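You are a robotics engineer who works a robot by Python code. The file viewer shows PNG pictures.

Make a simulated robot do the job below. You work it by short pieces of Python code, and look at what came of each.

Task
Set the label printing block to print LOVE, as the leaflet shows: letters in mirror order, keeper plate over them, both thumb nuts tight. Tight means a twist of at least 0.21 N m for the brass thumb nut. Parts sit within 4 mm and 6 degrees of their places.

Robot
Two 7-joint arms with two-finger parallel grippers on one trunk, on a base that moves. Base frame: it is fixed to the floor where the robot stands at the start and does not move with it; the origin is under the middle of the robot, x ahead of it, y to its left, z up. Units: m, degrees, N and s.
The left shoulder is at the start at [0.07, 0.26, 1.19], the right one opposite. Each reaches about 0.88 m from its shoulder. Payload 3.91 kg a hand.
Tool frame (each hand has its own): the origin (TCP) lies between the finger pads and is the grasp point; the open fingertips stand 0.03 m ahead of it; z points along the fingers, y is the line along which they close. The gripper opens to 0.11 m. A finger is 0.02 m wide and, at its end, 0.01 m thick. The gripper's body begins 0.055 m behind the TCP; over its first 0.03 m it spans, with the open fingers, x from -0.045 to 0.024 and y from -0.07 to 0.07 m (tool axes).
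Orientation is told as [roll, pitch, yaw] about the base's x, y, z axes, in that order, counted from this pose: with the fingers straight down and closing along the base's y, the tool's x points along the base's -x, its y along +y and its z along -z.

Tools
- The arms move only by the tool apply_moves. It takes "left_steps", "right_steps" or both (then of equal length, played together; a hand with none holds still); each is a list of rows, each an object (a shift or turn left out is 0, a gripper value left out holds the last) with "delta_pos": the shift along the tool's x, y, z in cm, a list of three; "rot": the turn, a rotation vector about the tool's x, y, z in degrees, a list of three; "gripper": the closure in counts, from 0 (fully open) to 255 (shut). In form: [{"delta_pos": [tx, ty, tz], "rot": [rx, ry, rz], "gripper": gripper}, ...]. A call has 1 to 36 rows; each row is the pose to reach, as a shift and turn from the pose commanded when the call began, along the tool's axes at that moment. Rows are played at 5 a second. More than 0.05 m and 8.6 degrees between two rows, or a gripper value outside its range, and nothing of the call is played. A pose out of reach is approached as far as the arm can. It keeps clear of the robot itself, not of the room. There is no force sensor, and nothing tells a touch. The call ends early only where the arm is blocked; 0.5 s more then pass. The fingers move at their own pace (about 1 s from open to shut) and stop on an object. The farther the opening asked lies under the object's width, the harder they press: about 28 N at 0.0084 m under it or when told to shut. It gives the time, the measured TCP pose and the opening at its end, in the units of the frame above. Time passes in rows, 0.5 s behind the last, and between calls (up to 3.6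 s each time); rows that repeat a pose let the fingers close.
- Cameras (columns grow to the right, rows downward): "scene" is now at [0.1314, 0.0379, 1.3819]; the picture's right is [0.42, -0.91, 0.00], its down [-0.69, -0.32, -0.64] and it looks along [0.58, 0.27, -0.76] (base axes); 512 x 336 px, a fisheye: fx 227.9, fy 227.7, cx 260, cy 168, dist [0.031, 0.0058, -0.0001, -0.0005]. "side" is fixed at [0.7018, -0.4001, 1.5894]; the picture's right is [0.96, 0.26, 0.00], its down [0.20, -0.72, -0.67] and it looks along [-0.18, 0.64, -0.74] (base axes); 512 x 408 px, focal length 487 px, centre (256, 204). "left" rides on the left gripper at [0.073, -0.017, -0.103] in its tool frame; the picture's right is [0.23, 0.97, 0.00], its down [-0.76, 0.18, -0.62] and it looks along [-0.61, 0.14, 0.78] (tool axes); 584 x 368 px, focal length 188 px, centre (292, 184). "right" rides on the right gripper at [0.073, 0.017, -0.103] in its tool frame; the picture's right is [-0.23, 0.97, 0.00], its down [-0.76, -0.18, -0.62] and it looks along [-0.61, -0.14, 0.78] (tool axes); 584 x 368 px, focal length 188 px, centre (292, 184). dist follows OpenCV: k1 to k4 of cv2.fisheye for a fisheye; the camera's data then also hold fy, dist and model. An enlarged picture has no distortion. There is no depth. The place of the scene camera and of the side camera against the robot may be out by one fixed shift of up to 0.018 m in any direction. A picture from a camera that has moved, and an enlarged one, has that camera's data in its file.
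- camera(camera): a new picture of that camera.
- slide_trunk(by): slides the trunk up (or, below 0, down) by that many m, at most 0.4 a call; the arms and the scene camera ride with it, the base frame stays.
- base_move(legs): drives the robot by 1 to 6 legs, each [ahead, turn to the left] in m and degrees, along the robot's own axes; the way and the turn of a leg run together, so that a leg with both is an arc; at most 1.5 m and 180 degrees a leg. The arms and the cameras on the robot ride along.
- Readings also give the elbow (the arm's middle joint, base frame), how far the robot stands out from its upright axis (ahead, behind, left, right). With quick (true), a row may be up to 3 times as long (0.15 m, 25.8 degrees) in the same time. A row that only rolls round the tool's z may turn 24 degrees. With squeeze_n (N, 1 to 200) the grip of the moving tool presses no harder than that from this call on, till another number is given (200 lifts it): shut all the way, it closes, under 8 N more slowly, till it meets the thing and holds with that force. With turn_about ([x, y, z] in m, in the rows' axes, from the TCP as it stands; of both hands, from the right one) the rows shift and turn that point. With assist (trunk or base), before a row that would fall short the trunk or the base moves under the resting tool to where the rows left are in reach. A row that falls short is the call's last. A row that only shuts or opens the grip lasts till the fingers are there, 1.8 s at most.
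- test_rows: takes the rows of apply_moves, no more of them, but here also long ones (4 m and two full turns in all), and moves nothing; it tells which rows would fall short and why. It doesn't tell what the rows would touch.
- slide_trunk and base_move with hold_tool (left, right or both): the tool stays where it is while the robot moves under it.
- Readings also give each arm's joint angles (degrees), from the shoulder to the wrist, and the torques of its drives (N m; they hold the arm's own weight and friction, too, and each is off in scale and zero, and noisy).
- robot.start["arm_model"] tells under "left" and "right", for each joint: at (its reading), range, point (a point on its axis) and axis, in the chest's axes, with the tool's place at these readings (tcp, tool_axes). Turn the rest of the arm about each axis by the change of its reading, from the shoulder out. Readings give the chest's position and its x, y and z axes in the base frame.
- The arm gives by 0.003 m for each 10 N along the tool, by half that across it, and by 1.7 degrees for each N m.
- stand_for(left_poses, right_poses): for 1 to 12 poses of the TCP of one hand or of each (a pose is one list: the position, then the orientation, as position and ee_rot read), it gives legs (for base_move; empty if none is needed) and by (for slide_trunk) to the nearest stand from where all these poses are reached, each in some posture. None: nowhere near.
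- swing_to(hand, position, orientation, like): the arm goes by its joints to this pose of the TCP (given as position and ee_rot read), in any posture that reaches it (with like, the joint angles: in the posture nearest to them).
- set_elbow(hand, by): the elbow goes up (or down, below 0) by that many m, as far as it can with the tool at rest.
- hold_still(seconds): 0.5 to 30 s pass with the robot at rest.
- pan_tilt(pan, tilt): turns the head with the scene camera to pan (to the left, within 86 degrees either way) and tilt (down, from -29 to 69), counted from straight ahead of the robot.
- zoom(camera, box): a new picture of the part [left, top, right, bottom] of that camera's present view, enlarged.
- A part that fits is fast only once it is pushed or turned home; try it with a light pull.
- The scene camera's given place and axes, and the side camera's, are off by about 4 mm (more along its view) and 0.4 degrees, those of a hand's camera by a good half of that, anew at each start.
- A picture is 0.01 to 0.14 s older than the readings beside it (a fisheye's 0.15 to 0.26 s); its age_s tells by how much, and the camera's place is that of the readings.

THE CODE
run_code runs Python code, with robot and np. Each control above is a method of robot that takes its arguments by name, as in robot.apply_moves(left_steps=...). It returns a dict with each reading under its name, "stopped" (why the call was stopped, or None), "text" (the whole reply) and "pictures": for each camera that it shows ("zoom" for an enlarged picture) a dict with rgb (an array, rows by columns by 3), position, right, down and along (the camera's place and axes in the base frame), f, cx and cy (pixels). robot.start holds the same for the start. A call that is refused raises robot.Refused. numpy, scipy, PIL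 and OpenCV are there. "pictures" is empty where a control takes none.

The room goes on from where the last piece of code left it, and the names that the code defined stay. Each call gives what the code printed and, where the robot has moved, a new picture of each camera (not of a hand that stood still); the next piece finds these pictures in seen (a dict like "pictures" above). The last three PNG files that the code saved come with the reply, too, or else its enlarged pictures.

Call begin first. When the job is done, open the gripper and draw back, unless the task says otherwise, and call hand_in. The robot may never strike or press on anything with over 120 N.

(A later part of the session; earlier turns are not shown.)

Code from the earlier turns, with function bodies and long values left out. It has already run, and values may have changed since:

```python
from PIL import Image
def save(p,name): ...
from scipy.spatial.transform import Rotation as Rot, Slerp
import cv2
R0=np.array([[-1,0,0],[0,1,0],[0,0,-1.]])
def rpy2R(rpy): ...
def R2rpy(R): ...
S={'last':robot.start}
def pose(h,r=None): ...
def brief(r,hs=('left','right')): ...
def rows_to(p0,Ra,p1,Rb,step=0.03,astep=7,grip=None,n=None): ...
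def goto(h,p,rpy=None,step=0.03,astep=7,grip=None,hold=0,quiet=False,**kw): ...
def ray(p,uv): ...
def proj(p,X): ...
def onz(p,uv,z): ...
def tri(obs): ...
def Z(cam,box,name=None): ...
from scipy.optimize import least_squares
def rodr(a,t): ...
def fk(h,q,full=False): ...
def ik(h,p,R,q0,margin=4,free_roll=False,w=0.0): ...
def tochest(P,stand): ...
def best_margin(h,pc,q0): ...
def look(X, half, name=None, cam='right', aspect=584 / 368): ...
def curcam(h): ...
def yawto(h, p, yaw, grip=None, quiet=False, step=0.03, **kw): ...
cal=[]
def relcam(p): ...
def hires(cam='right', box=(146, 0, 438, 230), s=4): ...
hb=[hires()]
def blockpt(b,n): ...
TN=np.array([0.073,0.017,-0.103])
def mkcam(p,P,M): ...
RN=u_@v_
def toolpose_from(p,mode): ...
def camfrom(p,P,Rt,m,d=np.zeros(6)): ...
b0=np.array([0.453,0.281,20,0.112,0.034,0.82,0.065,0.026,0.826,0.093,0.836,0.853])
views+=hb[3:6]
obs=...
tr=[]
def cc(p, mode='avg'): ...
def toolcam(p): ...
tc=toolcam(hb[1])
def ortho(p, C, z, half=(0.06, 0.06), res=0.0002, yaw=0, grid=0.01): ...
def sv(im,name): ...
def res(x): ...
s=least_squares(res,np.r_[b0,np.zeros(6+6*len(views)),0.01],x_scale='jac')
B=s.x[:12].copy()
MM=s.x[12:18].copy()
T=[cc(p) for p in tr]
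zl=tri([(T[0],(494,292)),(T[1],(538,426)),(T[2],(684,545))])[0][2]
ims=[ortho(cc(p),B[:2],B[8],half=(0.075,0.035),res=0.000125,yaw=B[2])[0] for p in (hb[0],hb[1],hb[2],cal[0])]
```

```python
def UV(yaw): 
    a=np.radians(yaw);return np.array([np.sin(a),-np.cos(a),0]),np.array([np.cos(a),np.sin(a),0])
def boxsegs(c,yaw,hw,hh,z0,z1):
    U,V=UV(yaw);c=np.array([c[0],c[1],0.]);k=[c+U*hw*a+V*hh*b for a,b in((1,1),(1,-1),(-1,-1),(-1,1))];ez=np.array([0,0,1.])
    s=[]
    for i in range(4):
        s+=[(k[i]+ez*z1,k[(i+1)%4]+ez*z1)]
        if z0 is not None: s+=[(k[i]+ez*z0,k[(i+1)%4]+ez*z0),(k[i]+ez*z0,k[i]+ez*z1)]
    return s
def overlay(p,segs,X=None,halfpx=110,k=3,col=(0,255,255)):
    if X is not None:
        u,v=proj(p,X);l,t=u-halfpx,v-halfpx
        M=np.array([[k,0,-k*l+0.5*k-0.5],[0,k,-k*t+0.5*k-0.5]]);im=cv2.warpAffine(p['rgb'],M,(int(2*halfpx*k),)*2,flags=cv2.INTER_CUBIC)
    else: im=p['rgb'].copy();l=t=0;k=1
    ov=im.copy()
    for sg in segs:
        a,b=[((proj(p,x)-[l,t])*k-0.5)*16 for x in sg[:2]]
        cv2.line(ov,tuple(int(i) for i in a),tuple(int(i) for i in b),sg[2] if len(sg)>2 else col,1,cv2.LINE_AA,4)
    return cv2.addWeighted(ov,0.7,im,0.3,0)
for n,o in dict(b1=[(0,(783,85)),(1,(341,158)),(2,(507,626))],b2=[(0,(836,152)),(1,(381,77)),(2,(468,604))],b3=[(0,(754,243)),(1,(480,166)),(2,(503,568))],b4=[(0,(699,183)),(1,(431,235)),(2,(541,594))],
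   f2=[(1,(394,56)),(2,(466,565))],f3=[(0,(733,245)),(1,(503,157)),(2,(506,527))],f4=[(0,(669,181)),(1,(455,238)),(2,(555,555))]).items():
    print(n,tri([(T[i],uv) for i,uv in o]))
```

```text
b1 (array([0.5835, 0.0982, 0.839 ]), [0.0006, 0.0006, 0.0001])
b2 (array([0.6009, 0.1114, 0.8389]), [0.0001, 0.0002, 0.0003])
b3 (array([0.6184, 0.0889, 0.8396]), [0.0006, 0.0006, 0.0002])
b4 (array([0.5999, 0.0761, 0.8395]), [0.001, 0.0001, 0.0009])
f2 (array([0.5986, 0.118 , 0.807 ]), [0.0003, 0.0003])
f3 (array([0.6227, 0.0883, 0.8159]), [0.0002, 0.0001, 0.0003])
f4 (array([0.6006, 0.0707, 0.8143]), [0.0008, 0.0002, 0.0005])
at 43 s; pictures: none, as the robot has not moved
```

```python
LM=dict(bw=0.011,bh=0.014,fw=0.0135,fh=0.0185,z0=0.803,z1=0.815,z2=0.8393)
def letsegs(c,yaw,dz=0,m=LM): return boxsegs(c,yaw,m['bw'],m['bh'],m['z1']+dz,m['z2']+dz)+[s+((0,0,255),) for s in boxsegs(c,yaw,m['fw'],m['fh'],m['z0']+dz,m['z1']+dz)]
LP=dict(L=[0.6007,0.0937,128],O=[0.6139,0.012,14],V=[0.6178,-0.036,-8],E=[0.7485,0.0815,20])
rows=[]
for n in 'LO':
    c=LP[n];rows.append(np.hstack([overlay(t,letsegs(c,c[2]),[c[0],c[1],0.822],halfpx=105,k=2.4) for t in T]))
sv(np.vstack(rows),'a.png')
rows=[]
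for n in 'VE':
    c=LP[n];rows.append(np.hstack([overlay(t,letsegs(c,c[2]),[c[0],c[1],0.822],halfpx=105,k=2.4) for t in T]))
sv(np.vstack(rows),'b.png')
```

```text
at 43 s; pictures: a.png, b.png
```

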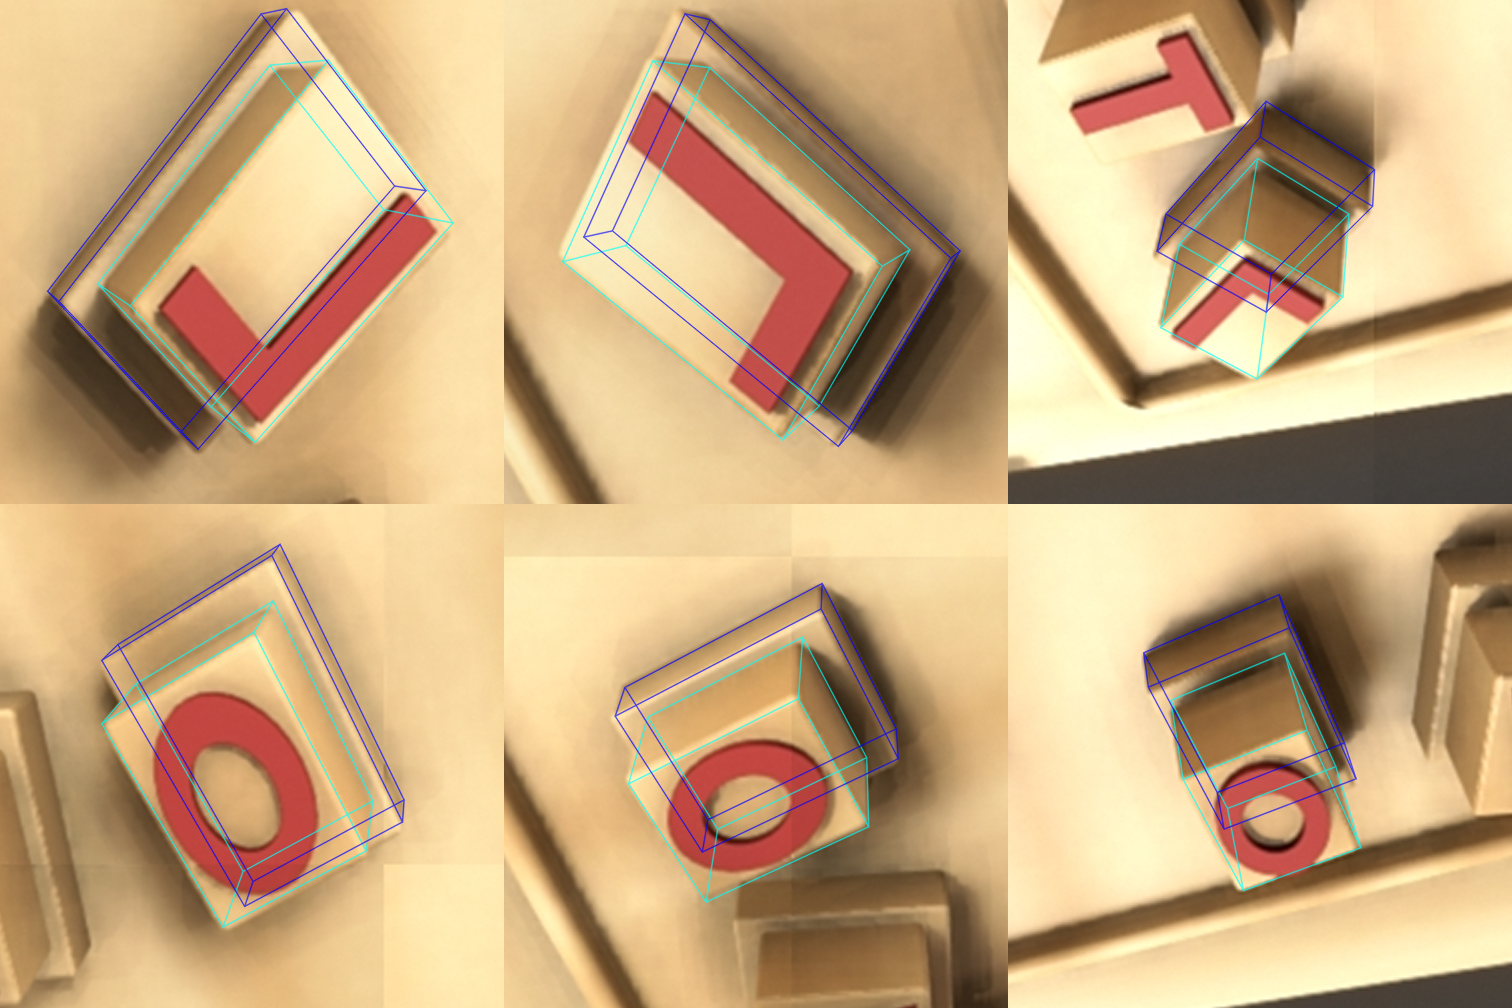

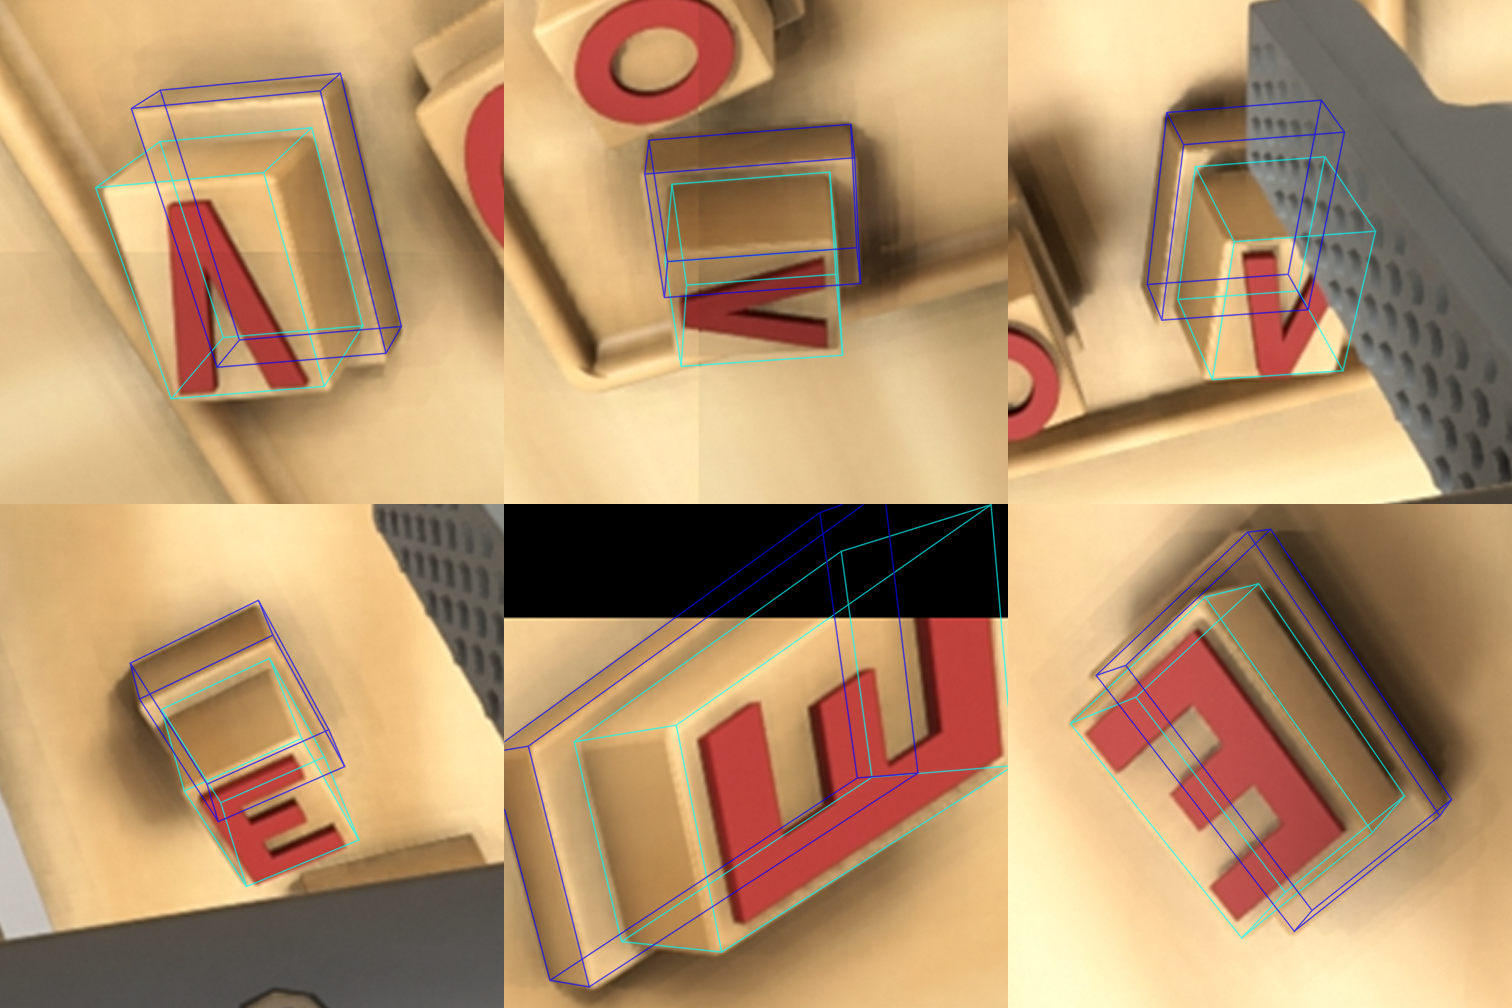

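```python
CMD={};LOG=[]
def resync(h='right'):
    p,R=pose(h);CMD[h]=[p,R,1]
resync()
def G(gap): return float(np.clip(round(255*(1-gap/0.11)),0,255))
def play(h,poses,grip=None,quiet=False,learn=True,**kw):
    p0,Ra,n=CMD[h];rows=[]
    for k,(p,R) in enumerate(poses):
        row={'delta_pos':(Ra.T@(p-p0)*100).tolist(),'rot':Rot.from_matrix(Ra.T@R).as_rotvec(degrees=True).tolist()}
        if grip is not None: row['gripper']=grip
        rows.append(row)
    r=robot.apply_moves(**{h+'_steps':rows},**kw);S['last']=r
    p,R=poses[-1];pm,Rm=pose(h);e=pm-p;er=Rot.from_matrix(Rm@R.T).as_rotvec(degrees=True)
    odd=[l for l in r['text'].split('\n') if 'reach' in l or 'block' in l or 'back' in l]
    if odd or r['stopped']: print('!!!',odd,r['stopped']);resync(h)
    else:
        g=max(1/(n+1),0.1) if learn else 0
        CMD[h]=[p+g*e,Rot.from_rotvec(g*er,degrees=True).as_matrix()@R,n+1]
    LOG.append((h,p,e,er))
    if not quiet: print(h,'at',pm,r[h+'_ee_rot'],'err mm',(e*1000).round(1),er.round(2),'gap',r[h+'_finger_gap'],'q',r[h+'_joint angles'],'tau',r[h+'_joint torques'])
    r['odd']=bool(odd or r['stopped'])
    return r
def cyaw(h):
    y0=R2rpy(CMD[h][1])[2];return y0+360*np.round((S.get('yaw'+h,y0)-y0)/360)
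def mv(p=None,yaw=None,h='right',step=0.03,astep=8,grip=None,hold=0,quiet=False,tilt=(0,0),**kw):
    p0=CMD[h][0].copy();y0=cyaw(h);p=p0 if p is None else np.array(p,float);yaw=y0 if yaw is None else yaw
    n=int(max(1,np.ceil(np.linalg.norm(p-p0)/step),np.ceil(abs(yaw-y0)/astep)))
    P=[(p0+(p-p0)*i/n,rpy2R([tilt[0],tilt[1],y0+(yaw-y0)*i/n])) for i in range(1,n+1)];P+=[P[-1]]*hold
    per=int(min(36,170//max(abs(yaw-y0)/n,1e-3)))
    for k in range(0,len(P),per):
        r=play(h,P[k:k+per],grip=grip,quiet=quiet or k+per<len(P),**kw)
        S['yaw'+h]=y0+(yaw-y0)*min(1,(k+per)/n)
        if r['odd']: break
    return r
def grip(gap,h='right',hold=2,**kw): return play(h,[tuple(CMD[h][:2])]*hold,grip=G(gap),**kw)
def cm(p):
    # camera of a right-hand picture from the blend of reading, camera data and tracked command
    P1,R1=p['tcp'];P2,R2=toolpose_from(p,'cam');P3,R3=p.get('cmd',(P1,R1))
    return camfrom(p,(P1+P2+P3)/3,Rot.from_matrix([R1,R2,R3]).mean().as_matrix(),MM)
def shot(X,half):
    p=look(X,half);p['cmd']=tuple(CMD['right'][:2]);return cm(p)
c=LP['L']
mv([c[0],c[1],0.92],c[2]+90-360,grip=G(0.046))
mv([c[0],c[1],0.882],hold=1)
p=shot([c[0],c[1],0.825],0.04);sv(overlay(p,letsegs(c,c[2])),'a.png')
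```

```text
right at [0.6019 0.0944 0.9215] [0.3, 0.4, -141.8] err mm [1.2 0.7 1.5] [ 0.01 -0.5   0.2 ] gap 0.0464 q [96.7, 49.1, -115.6, 120.7, -70.3, -6.9, -11.1] tau [23.38, -1.55, 9.64, 1.08, -0.06, 0.08, -0.04]
right at [0.6009 0.0931 0.883 ] [0.1, -0.1, -142.0] err mm [ 0.2 -0.6  1. ] [-0.14  0.02 -0.1 ] gap 0.0464 q [91.3, 48.3, -116.3, 117.0, -67.0, -10.3, -14.1] tau [23.65, -0.56, 9.06, 1.08, -0.04, -0.02, -0.1]
at 46 s; pictures: scene, right, side, a.png
```

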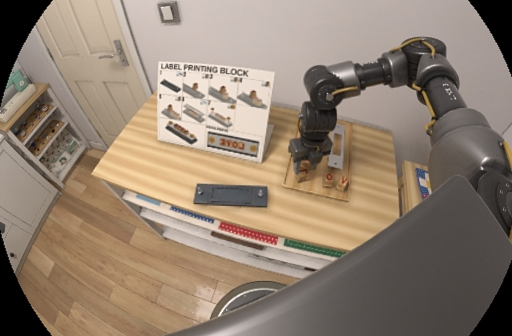

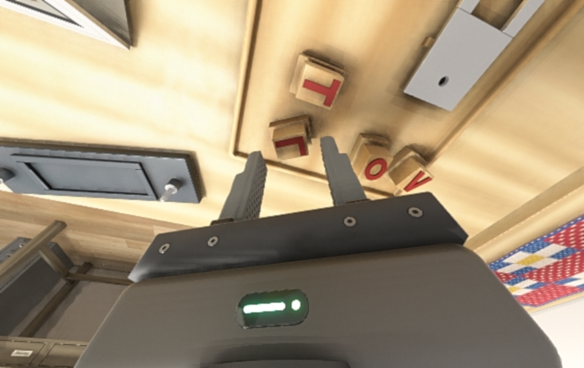

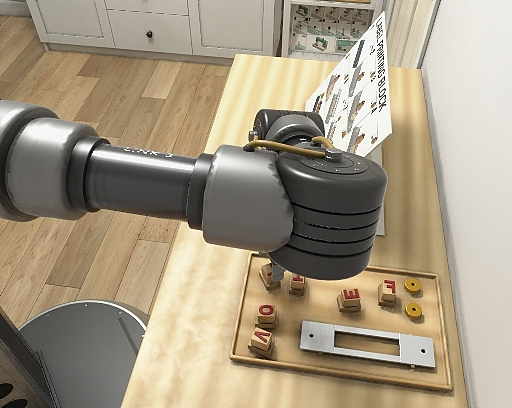

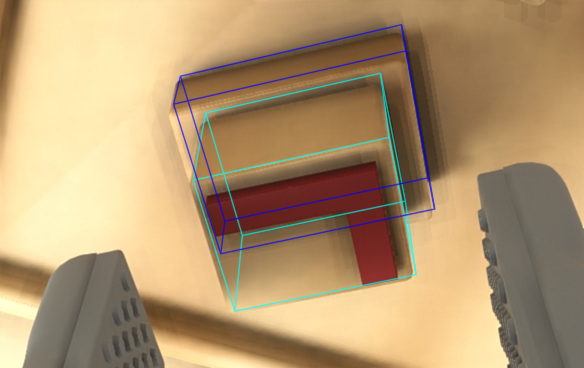

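```python
mv([c[0],c[1],0.8495],step=0.012,hold=1)
p=shot([c[0],c[1],0.825],0.04);sv(overlay(p,letsegs(c,c[2])),'a.png')
grip(0,squeeze_n=20)
p=shot([c[0],c[1],0.825],0.04);sv(overlay(p,letsegs(c,c[2])),'b.png')
```

```text
right at [0.6002 0.0934 0.8512] [0.0, -0.1, -141.9] err mm [-0.5 -0.3  1.7] [-0.06  0.08  0.03] gap 0.0464 q [86.7, 47.3, -116.8, 113.7, -63.9, -13.3, -16.7] tau [23.58, -0.19, 8.74, 1.34, -0.02, 0.01, -0.14]
right at [0.6003 0.0934 0.8507] [-0.3, 0.0, -141.9] err mm [-0.3 -0.2  0.8] [0.25 0.17 0.03] gap 0.0282 q [86.6, 47.6, -116.7, 113.7, -63.4, -13.4, -17.2] tau [24.3, -0.44, 9.04, 1.75, 0.0, 0.04, -0.05]
at 48 s; pictures: scene, right, side, a.png, b.png
```

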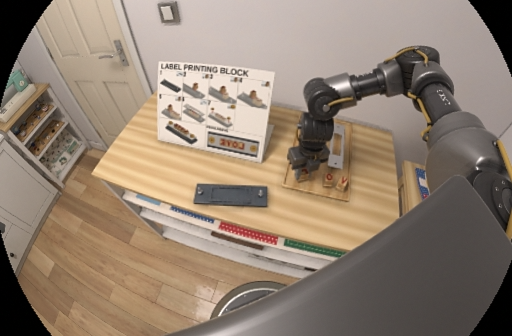

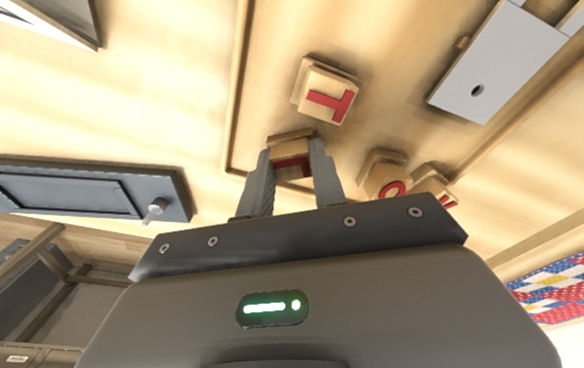

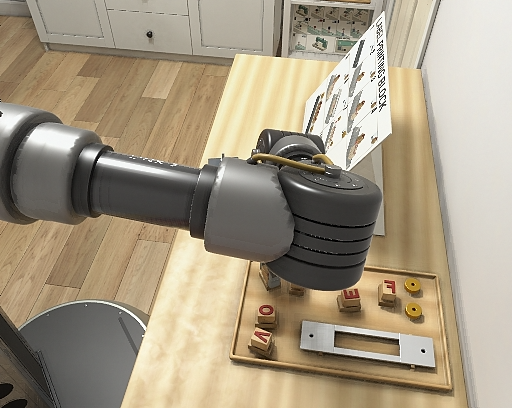

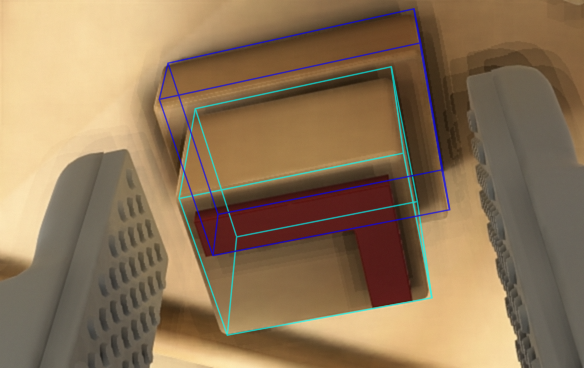

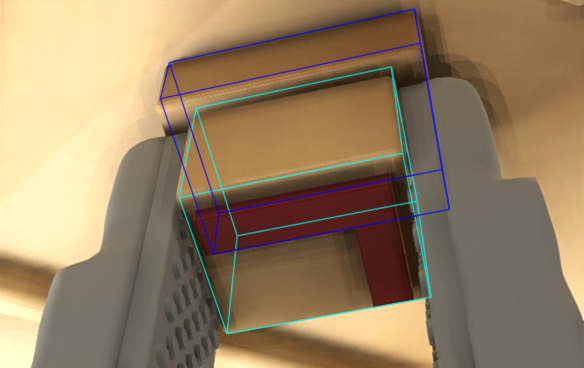

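```python
def BP(u,v=0,z=0):
    U,V=UV(B[2]);return np.array([B[0],B[1],z])+u*U+v*V
def blocksegs(col=(0,255,0)):
    s=boxsegs(B,B[2],0.0567,0.0195,None,B[8])+boxsegs(B,B[2],0.0647,0.0275,None,B[8])+boxsegs(B,B[2],B[3]+0.0003,B[4]+0.0003,None,B[5])
    for su in(-1,1):
        for rad,z in((0.003,B[11]),(0.007,B[10])): s+=circ(BP(su*B[9],0,z),rad)
    return [x+(col,) for x in s]
def circ(c,rad,n=24): 
    P=[np.array(c)+rad*np.array([np.cos(a),np.sin(a),0]) for a in np.linspace(0,2*np.pi,n+1)];return list(zip(P[:-1],P[1:]))
def blockfloor(): return [x+((255,255,0),) for x in boxsegs(B,B[2],0.0567,0.0195,None,B[5])]
YB=B[2]+90-360
mv([c[0],c[1],0.92],step=0.02)
mv(BP(0.0425,0,0.92),YB)
mv(BP(0.0425,0,0.868),step=0.02,hold=2)
def hshot(box=(200,30,390,205),s=6):
    p=hires(box=box,s=s);p['cmd']=tuple(CMD['right'][:2]);return cm(p)
def heldsegs(p,off=(0,0,0.0475),dyaw=0):
    # letter model in the tool frame (bottom centre at off)
    M=np.array([p['right'],p['down'],p['along']]).T;Rt=M@(Rot.from_rotvec(MM[3:],degrees=True).as_matrix()@RN).T;P=p['position']-Rt@(TN+MM[:3]/1000)
    out=[]
    for sg in letsegs([0,0],90+dyaw,dz=-0.803):
        out.append(tuple(P+Rt@(np.array(off)+R0@x) for x in sg[:2])+sg[2:])
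    return out,P,Rt
p=hshot();hs,P,Rt=heldsegs(p);print('tool from cam',P,R2rpy(Rt),'target',BP(0.0425))
sv(overlay(p,blocksegs()+blockfloor()+hs),'a.png');save(p,'b.png')
```

```text
right at [0.6014 0.0947 0.9202] [0.1, -0.1, -142.0] err mm [0.7 1.  0.2] [-0.14  0.02 -0.08] gap 0.0283 q [97.9, 48.9, -116.3, 121.1, -69.9, -5.8, -10.5] tau [24.0, -1.61, 9.54, 1.27, -0.1, 0.12, -0.07]
right at [0.4689 0.2397 0.9197] [-0.1, 0.0, 110.4] err mm [-1.1 -0.2 -0.3] [ 0.03 -0.09  0.24] gap 0.0283 q [95.6, 18.1, -112.7, 113.3, -68.6, -3.4, 120.8] tau [28.85, -0.06, 10.04, 0.95, -0.05, 0.1, -0.16]
right at [0.4689 0.2413 0.871 ] [-0.3, -0.1, 110.5] err mm [-1.1  1.4  3. ] [ 0.2  -0.25  0.3 ] gap 0.0283 q [89.7, 17.3, -114.7, 108.9, -66.3, -8.4, 117.0] tau [21.77, -1.24, 5.87, 1.05, -0.04, 0.28, -0.1]
tool from cam [0.469  0.2406 0.8705] [ -0.1989  -0.1153 110.402 ] target [0.47   0.2399 0.    ]
at 55 s; pictures: scene, right, side, a.png, b.png
```

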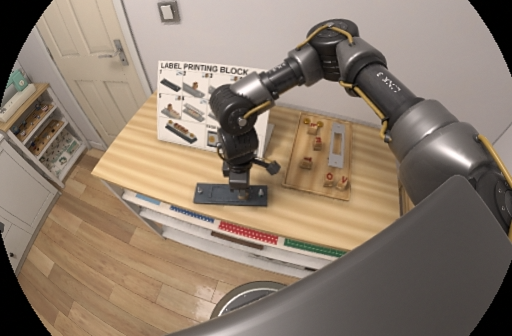

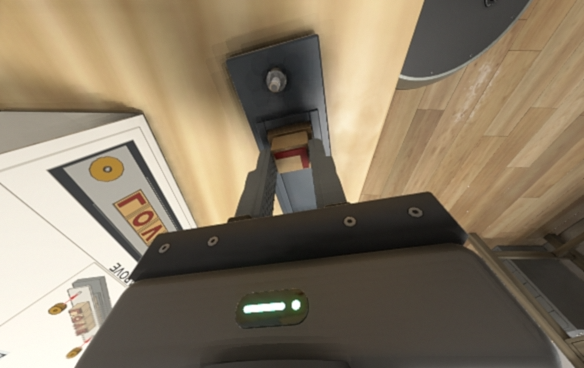

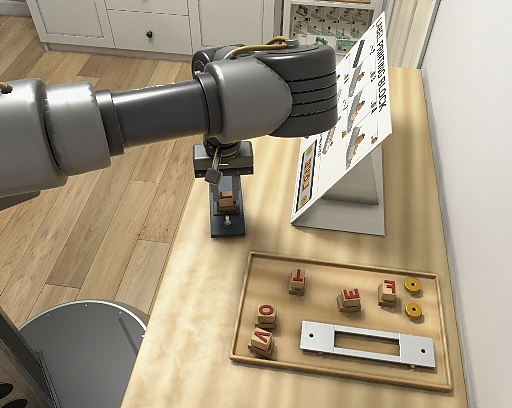

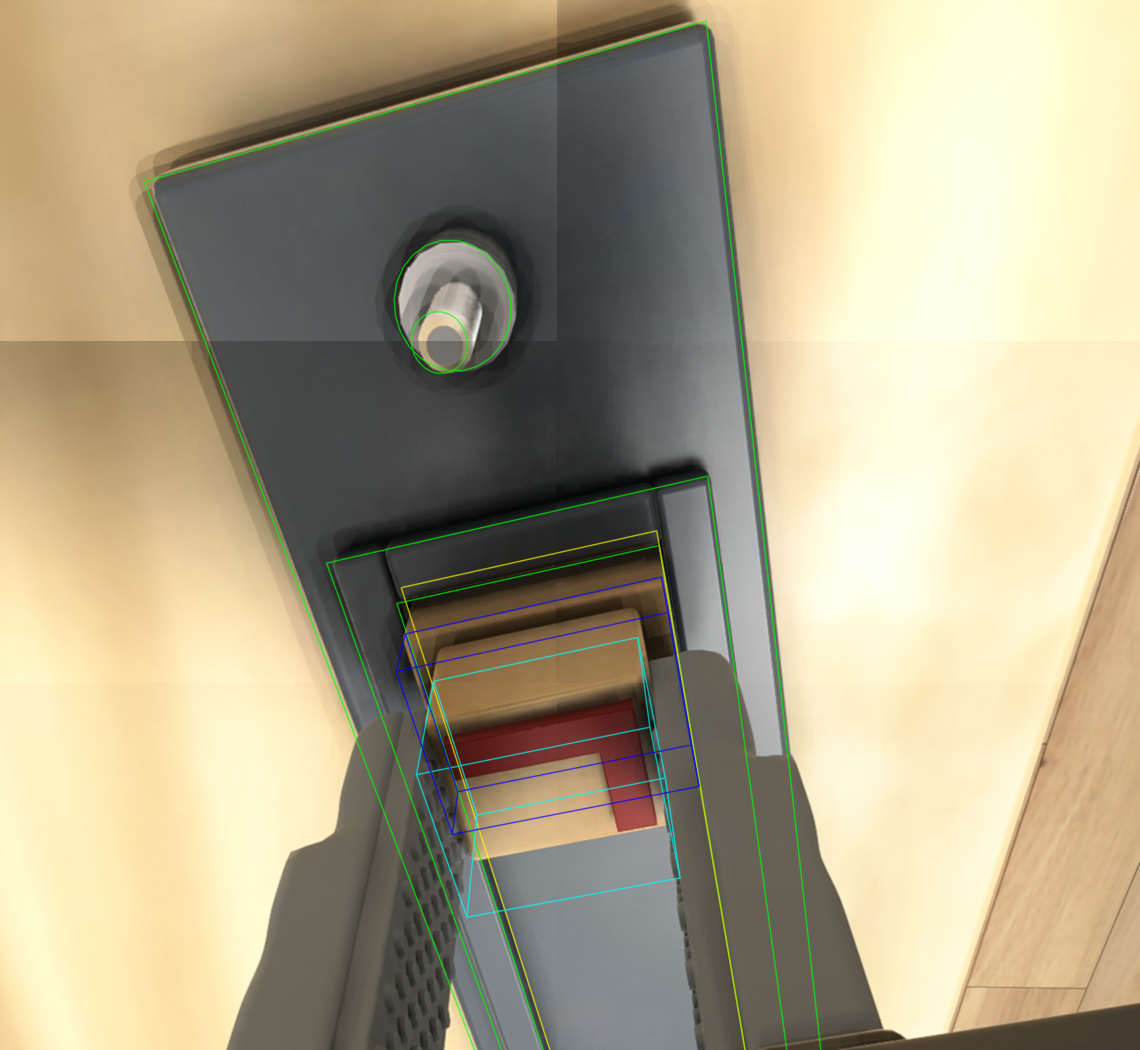

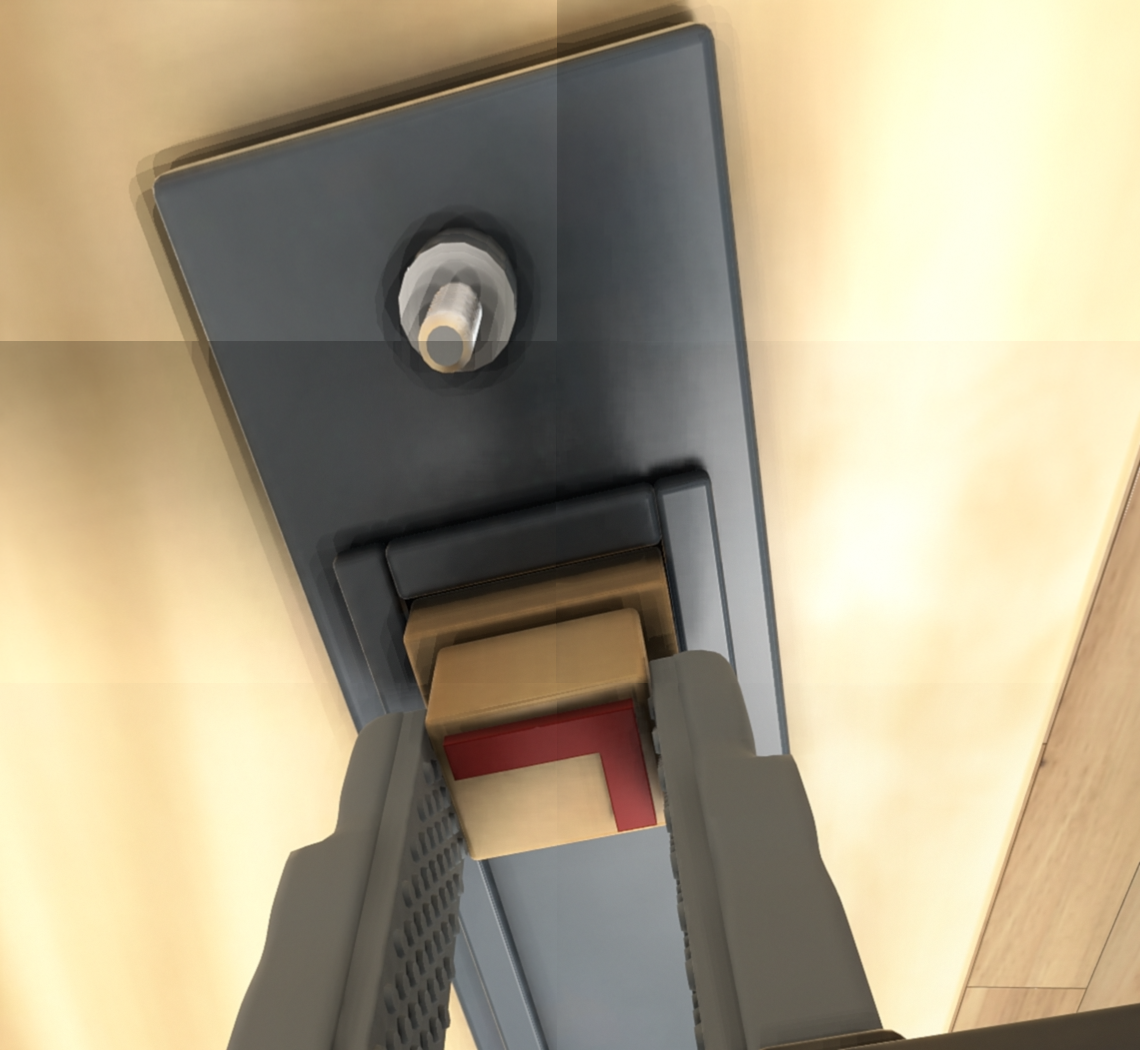

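```python
zz=Z('side',[185,170,270,238],'a.png')
zz2=Z('scene',[215,165,275,215],'b.png')
def letpt(x,u,v,z,m=LM):
    U,V=UV(x[3]);return np.array([x[0],x[1],x[2]+z])+u*U+v*V
o=[((-.011,.014,.0363),(468,862)),((-.011,-.014,.0363),(669,826)),((.011,.014,.0363),(426,728)),((.011,.014,.012),(440,650)),((.011,-.014,.012),(637,606)),((.0135,.0188,.012),(404,632)),((.0135,-.0188,.012),(668,574))]
s=least_squares(lambda x:np.concatenate([proj(p,letpt(x,*a))-uv for a,uv in o]),np.r_[BP(0.0425,0,0.81),20])
print(s.x,s.fun.round(1));U,V=UV(B[2]);d=s.x[:3]-BP(0);print(d@U,d@V)
sv(overlay(p,blocksegs()+letsegs(s.x,s.x[3],s.x[2]-0.803),s.x[:3]+[0,0,0.02],halfpx=220,k=2),'c.png')
```

```text
[ 0.4691  0.2408  0.8112 19.8347] [ 2.8  2.3  2.4  2.3 -0.5 -2.   1.2 -6.7 -3.  -2.9 -0.1  2.  -2.8  4.9]
0.04131468075524945 -0.0005661214072929823
at 55 s; pictures: a.png, b.png, c.png
```

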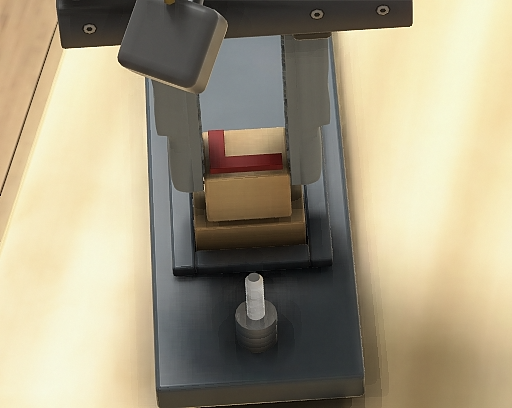

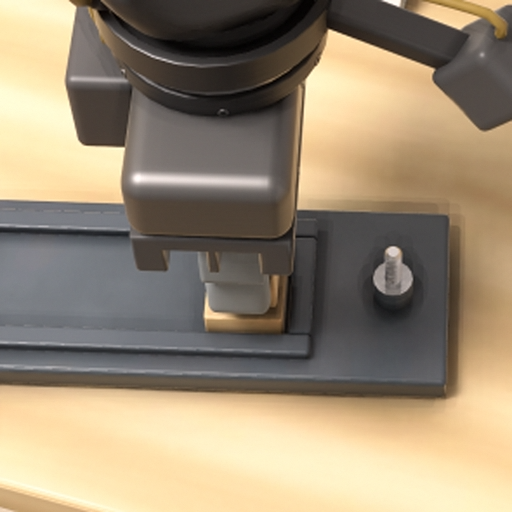

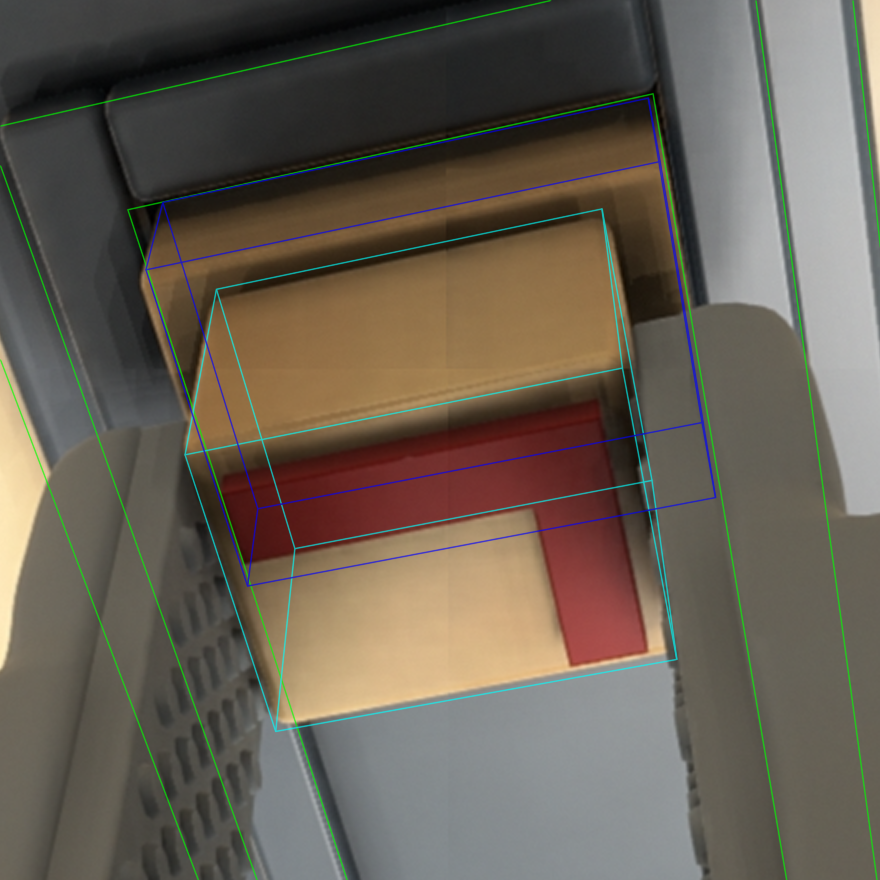

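```python
print(CMD['right'][0],LOG[-1][2])
# undo the learning from the contact reading
CMD['right'][0]=LOG[-1][1].copy()
mv(BP(0.0425,0,0.8705),hold=1,learn=False)
mv(BP(0.0432,0,0.8705),hold=1,learn=False)
grip(0.044,hold=3,learn=False)
mv(BP(0.0425,0,0.90),step=0.015)
p=hshot(box=(200,0,390,175))
sv(overlay(p,blocksegs()+letsegs(BP(0.0425),B[2],0.007)),'a.png')
```

```text
[0.4699 0.2401 0.8684] [-0.0011  0.0014  0.003 ]
right at [0.469  0.2413 0.8711] [-0.2, -0.1, 110.5] err mm [-1.   1.4  0.6] [ 0.16 -0.15  0.27] gap 0.0283 q [89.8, 17.4, -114.7, 109.1, -66.4, -8.3, 117.1] tau [26.51, -0.31, 7.63, 1.86, -0.3, 0.29, -0.07]
right at [0.4698 0.2401 0.8721] [-0.2, -0.2, 110.5] err mm [-0.5  0.9  1.6] [ 0.26 -0.12  0.27] gap 0.0283 q [89.8, 17.5, -114.7, 109.3, -66.4, -8.4, 117.1] tau [25.13, -0.23, 7.49, 1.29, -0.34, 0.25, -0.09]
right at [0.4705 0.2383 0.8699] [-0.1, -0.2, 110.0] err mm [ 0.2 -0.9 -0.6] [ 0.22 -0.03 -0.23] gap 0.0444 q [89.5, 17.6, -114.7, 109.2, -66.3, -8.7, 117.4] tau [29.05, -0.48, 9.79, 1.08, -0.1, 0.11, -0.13]
right at [0.4715 0.2402 0.9004] [-0.2, -0.3, 110.0] err mm [1.5 0.3 0.4] [ 0.35 -0.08 -0.23] gap 0.0444 q [93.4, 18.0, -113.4, 111.9, -67.8, -5.4, 119.7] tau [28.13, -0.85, 9.47, 0.99, -0.11, 0.15, -0.09]
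at 58 s; pictures: scene, right, side, a.png
```

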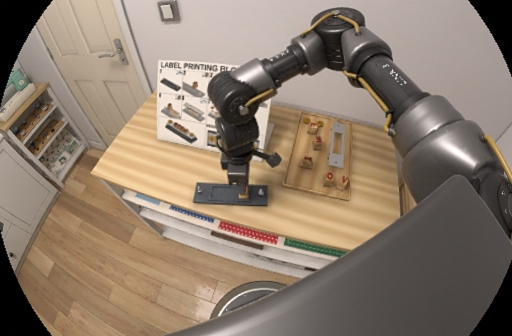

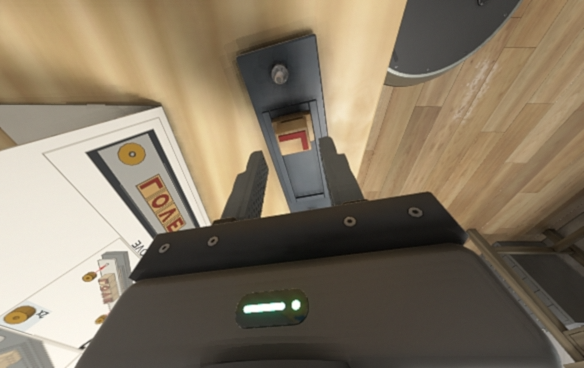

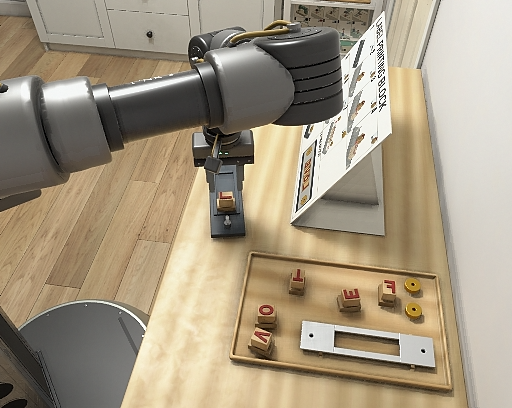

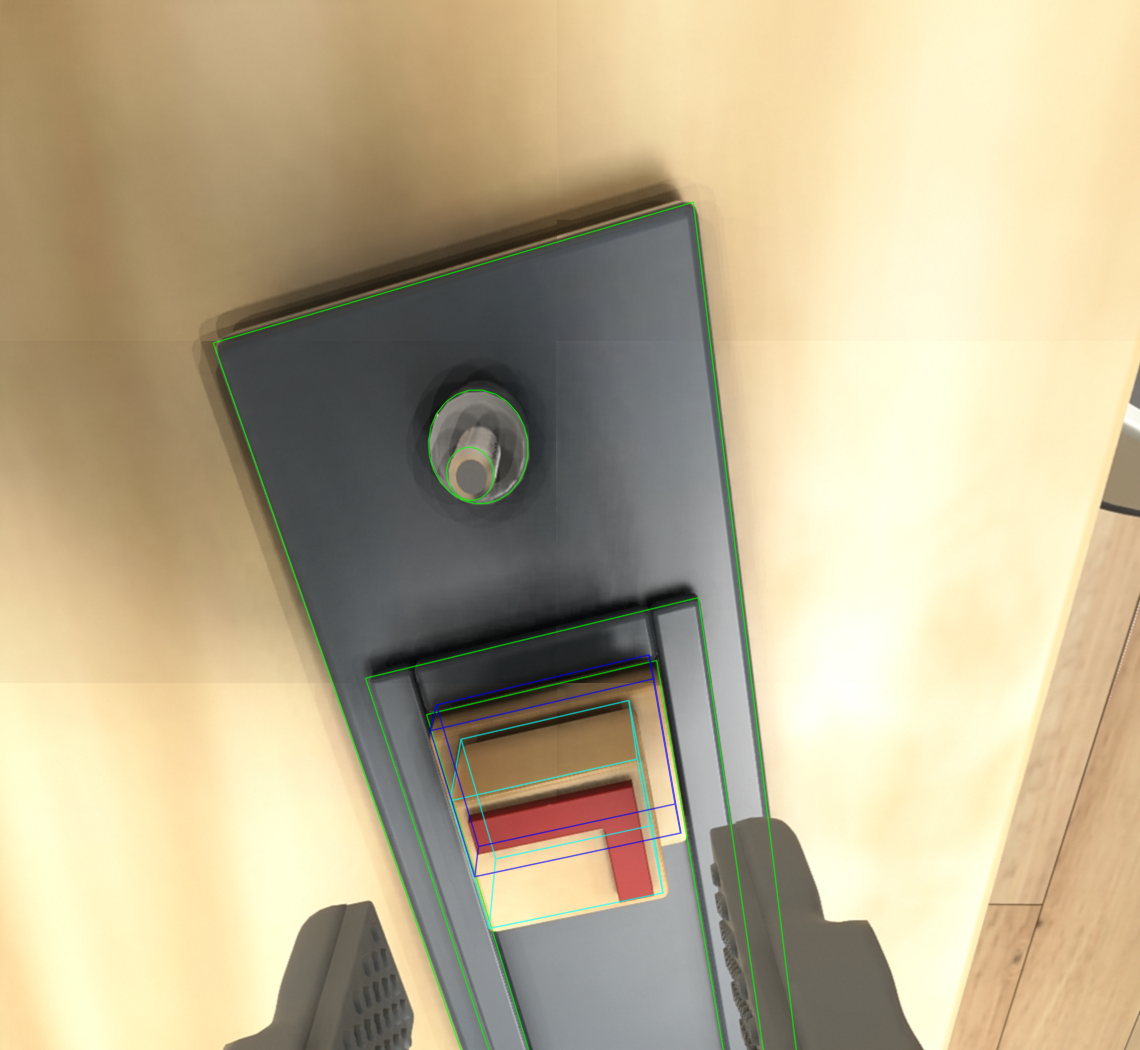

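```python
def topview(u,z=0.90,yaw=None):
    mv(BP(u-0.075,0.0175,z),YB,hold=1,quiet=True)
    return hshot(box=(215,0,330,120))
p=topview(0.042,0.895)
def rect_lines(im,half,res,us=(),vs=(),col=(255,0,255)):
    for u in us: a=int(round((u+half[0])/res));cv2.line(im,(a,0),(a,im.shape[0]),col,1)
    return im
sv(np.hstack([ortho(p,BP(0.04),z,half=(0.03,0.03),res=0.0001,yaw=B[2])[0] for z in (0.816,0.8225)]),'a.png')
```

```text
at 59 s; pictures: scene, right, side, a.png
```

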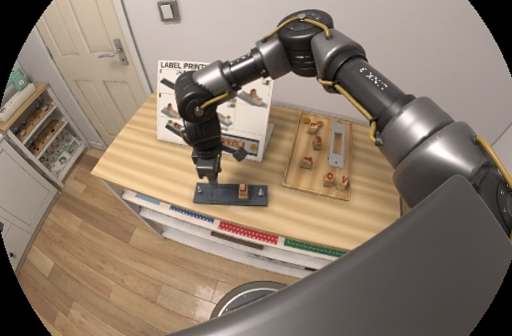

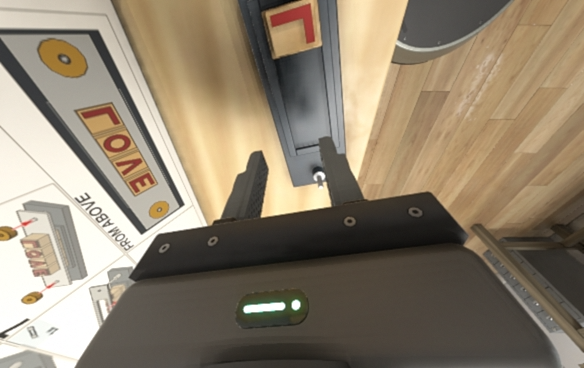

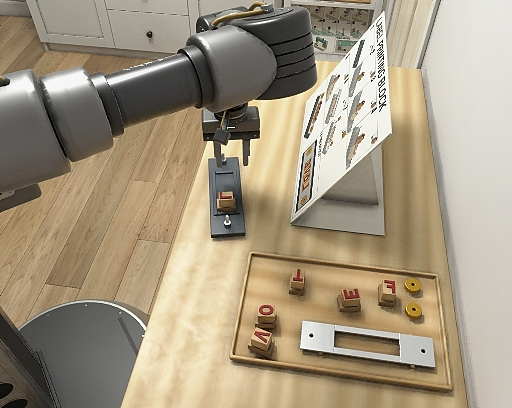

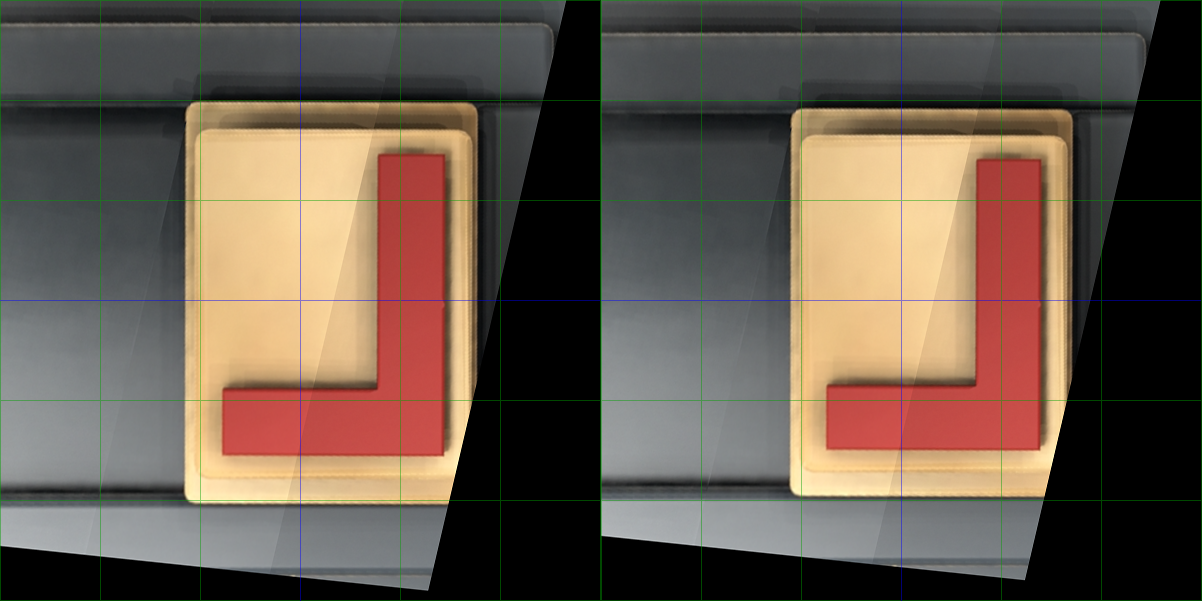

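```python
LM.update(bw=0.0115,bh=0.0145,fw=0.014,fh=0.0191,z1=0.8155,z2=0.8395)
c=LP['O']
mv(BP(-0.033,0.0175,0.92),quiet=True)
mv([c[0],c[1],0.92],c[2]+90-360,grip=G(0.046))
mv([c[0],c[1],0.882],hold=1)
p=shot([c[0],c[1],0.825],0.04);sv(overlay(p,letsegs(c,c[2])),'a.png')
```

```text
right at [0.6148 0.0137 0.9182] [-0.2, -0.2, 104.1] err mm [ 0.9  1.7 -1.8] [ 0.24 -0.15  0.1 ] gap 0.0461 q [101.1, 62.7, -120.4, 127.8, -70.3, -8.5, 95.6] tau [18.49, -3.25, 8.62, 1.36, -0.17, 0.07, -0.06]
right at [0.6119 0.0115 0.8804] [-0.1, -0.1, 104.1] err mm [-2.  -0.5 -1.6] [ 0.12 -0.07  0.09] gap 0.0461 q [93.8, 61.3, -121.8, 123.5, -64.7, -13.7, 92.0] tau [18.86, -1.49, 8.64, 2.03, 0.03, 0.02, -0.12]
at 64 s; pictures: scene, right, side, a.png
```

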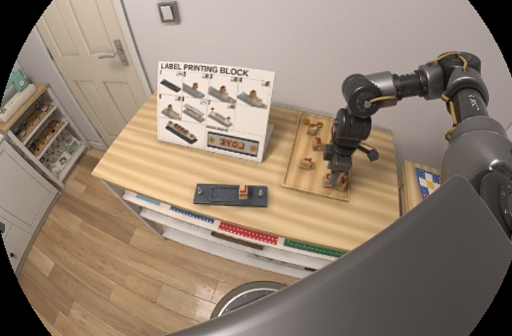

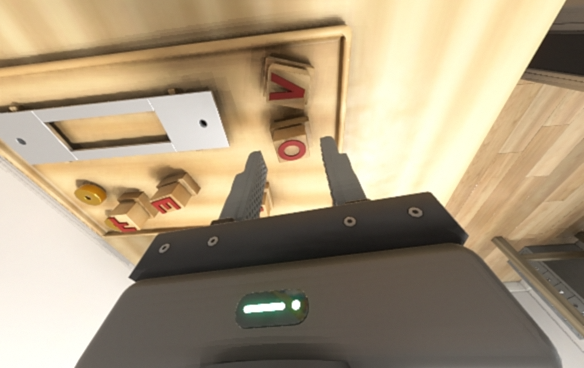

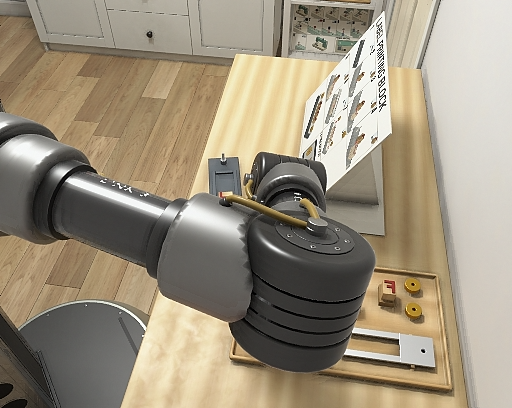

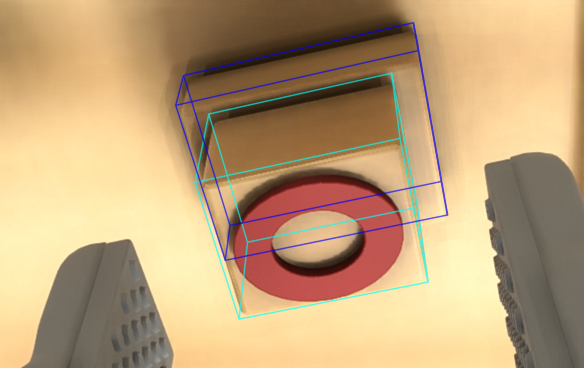

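```python
mv([c[0],c[1],0.8495],step=0.012,hold=1)
grip(0,hold=6,squeeze_n=200)
def hs_pic():
    p=shot(CMD['right'][0]+[0,0,-0.025],0.04);return p
p=hs_pic();i1=overlay(p,heldsegs(p,(0,0,0.0465))[0])
mv([c[0],c[1],0.86],step=0.005,hold=2)
p=hs_pic();i2=overlay(p,heldsegs(p,(0,0,0.0465))[0])
mv([c[0],c[1],0.88],step=0.01,hold=5)
p=hs_pic();i3=overlay(p,heldsegs(p,(0,0,0.0465))[0])
sv(np.vstack([i1,i2,i3]),'a.png')
```

```text
right at [0.614  0.0101 0.8487] [-0.2, 0.0, 104.2] err mm [ 0.1 -1.9 -0.8] [ 0.05 -0.19  0.18] gap 0.0461 q [88.7, 60.1, -122.1, 120.0, -60.7, -16.6, 89.1] tau [19.49, -0.12, 8.08, 2.12, -0.03, -0.01, -0.16]
right at [0.6133 0.0104 0.8484] [0.0, 0.0, 104.1] err mm [-0.6 -1.4 -1. ] [-0.    0.02  0.06] gap 0.028 q [88.8, 60.2, -122.0, 120.1, -60.8, -16.5, 89.1] tau [19.41, -0.37, 8.02, 1.88, -0.07, 0.07, -0.12]
right at [0.6136 0.011  0.8614] [0.0, 0.0, 104.1] err mm [-0.3 -1.   1.4] [0.   0.   0.06] gap 0.028 q [90.3, 60.5, -121.4, 121.2, -62.5, -15.5, 90.2] tau [20.48, -1.25, 8.23, 2.02, -0.14, 0.01, -0.04]
right at [0.6139 0.0125 0.8801] [0.0, 0.0, 104.1] err mm [0.  0.5 0.1] [0.   0.   0.05] gap 0.028 q [93.1, 61.4, -120.4, 123.5, -65.5, -13.7, 92.0] tau [19.55, -1.59, 8.38, 1.76, -0.1, 0.03, -0.09]
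at 69 s; pictures: scene, right, side, a.png
```

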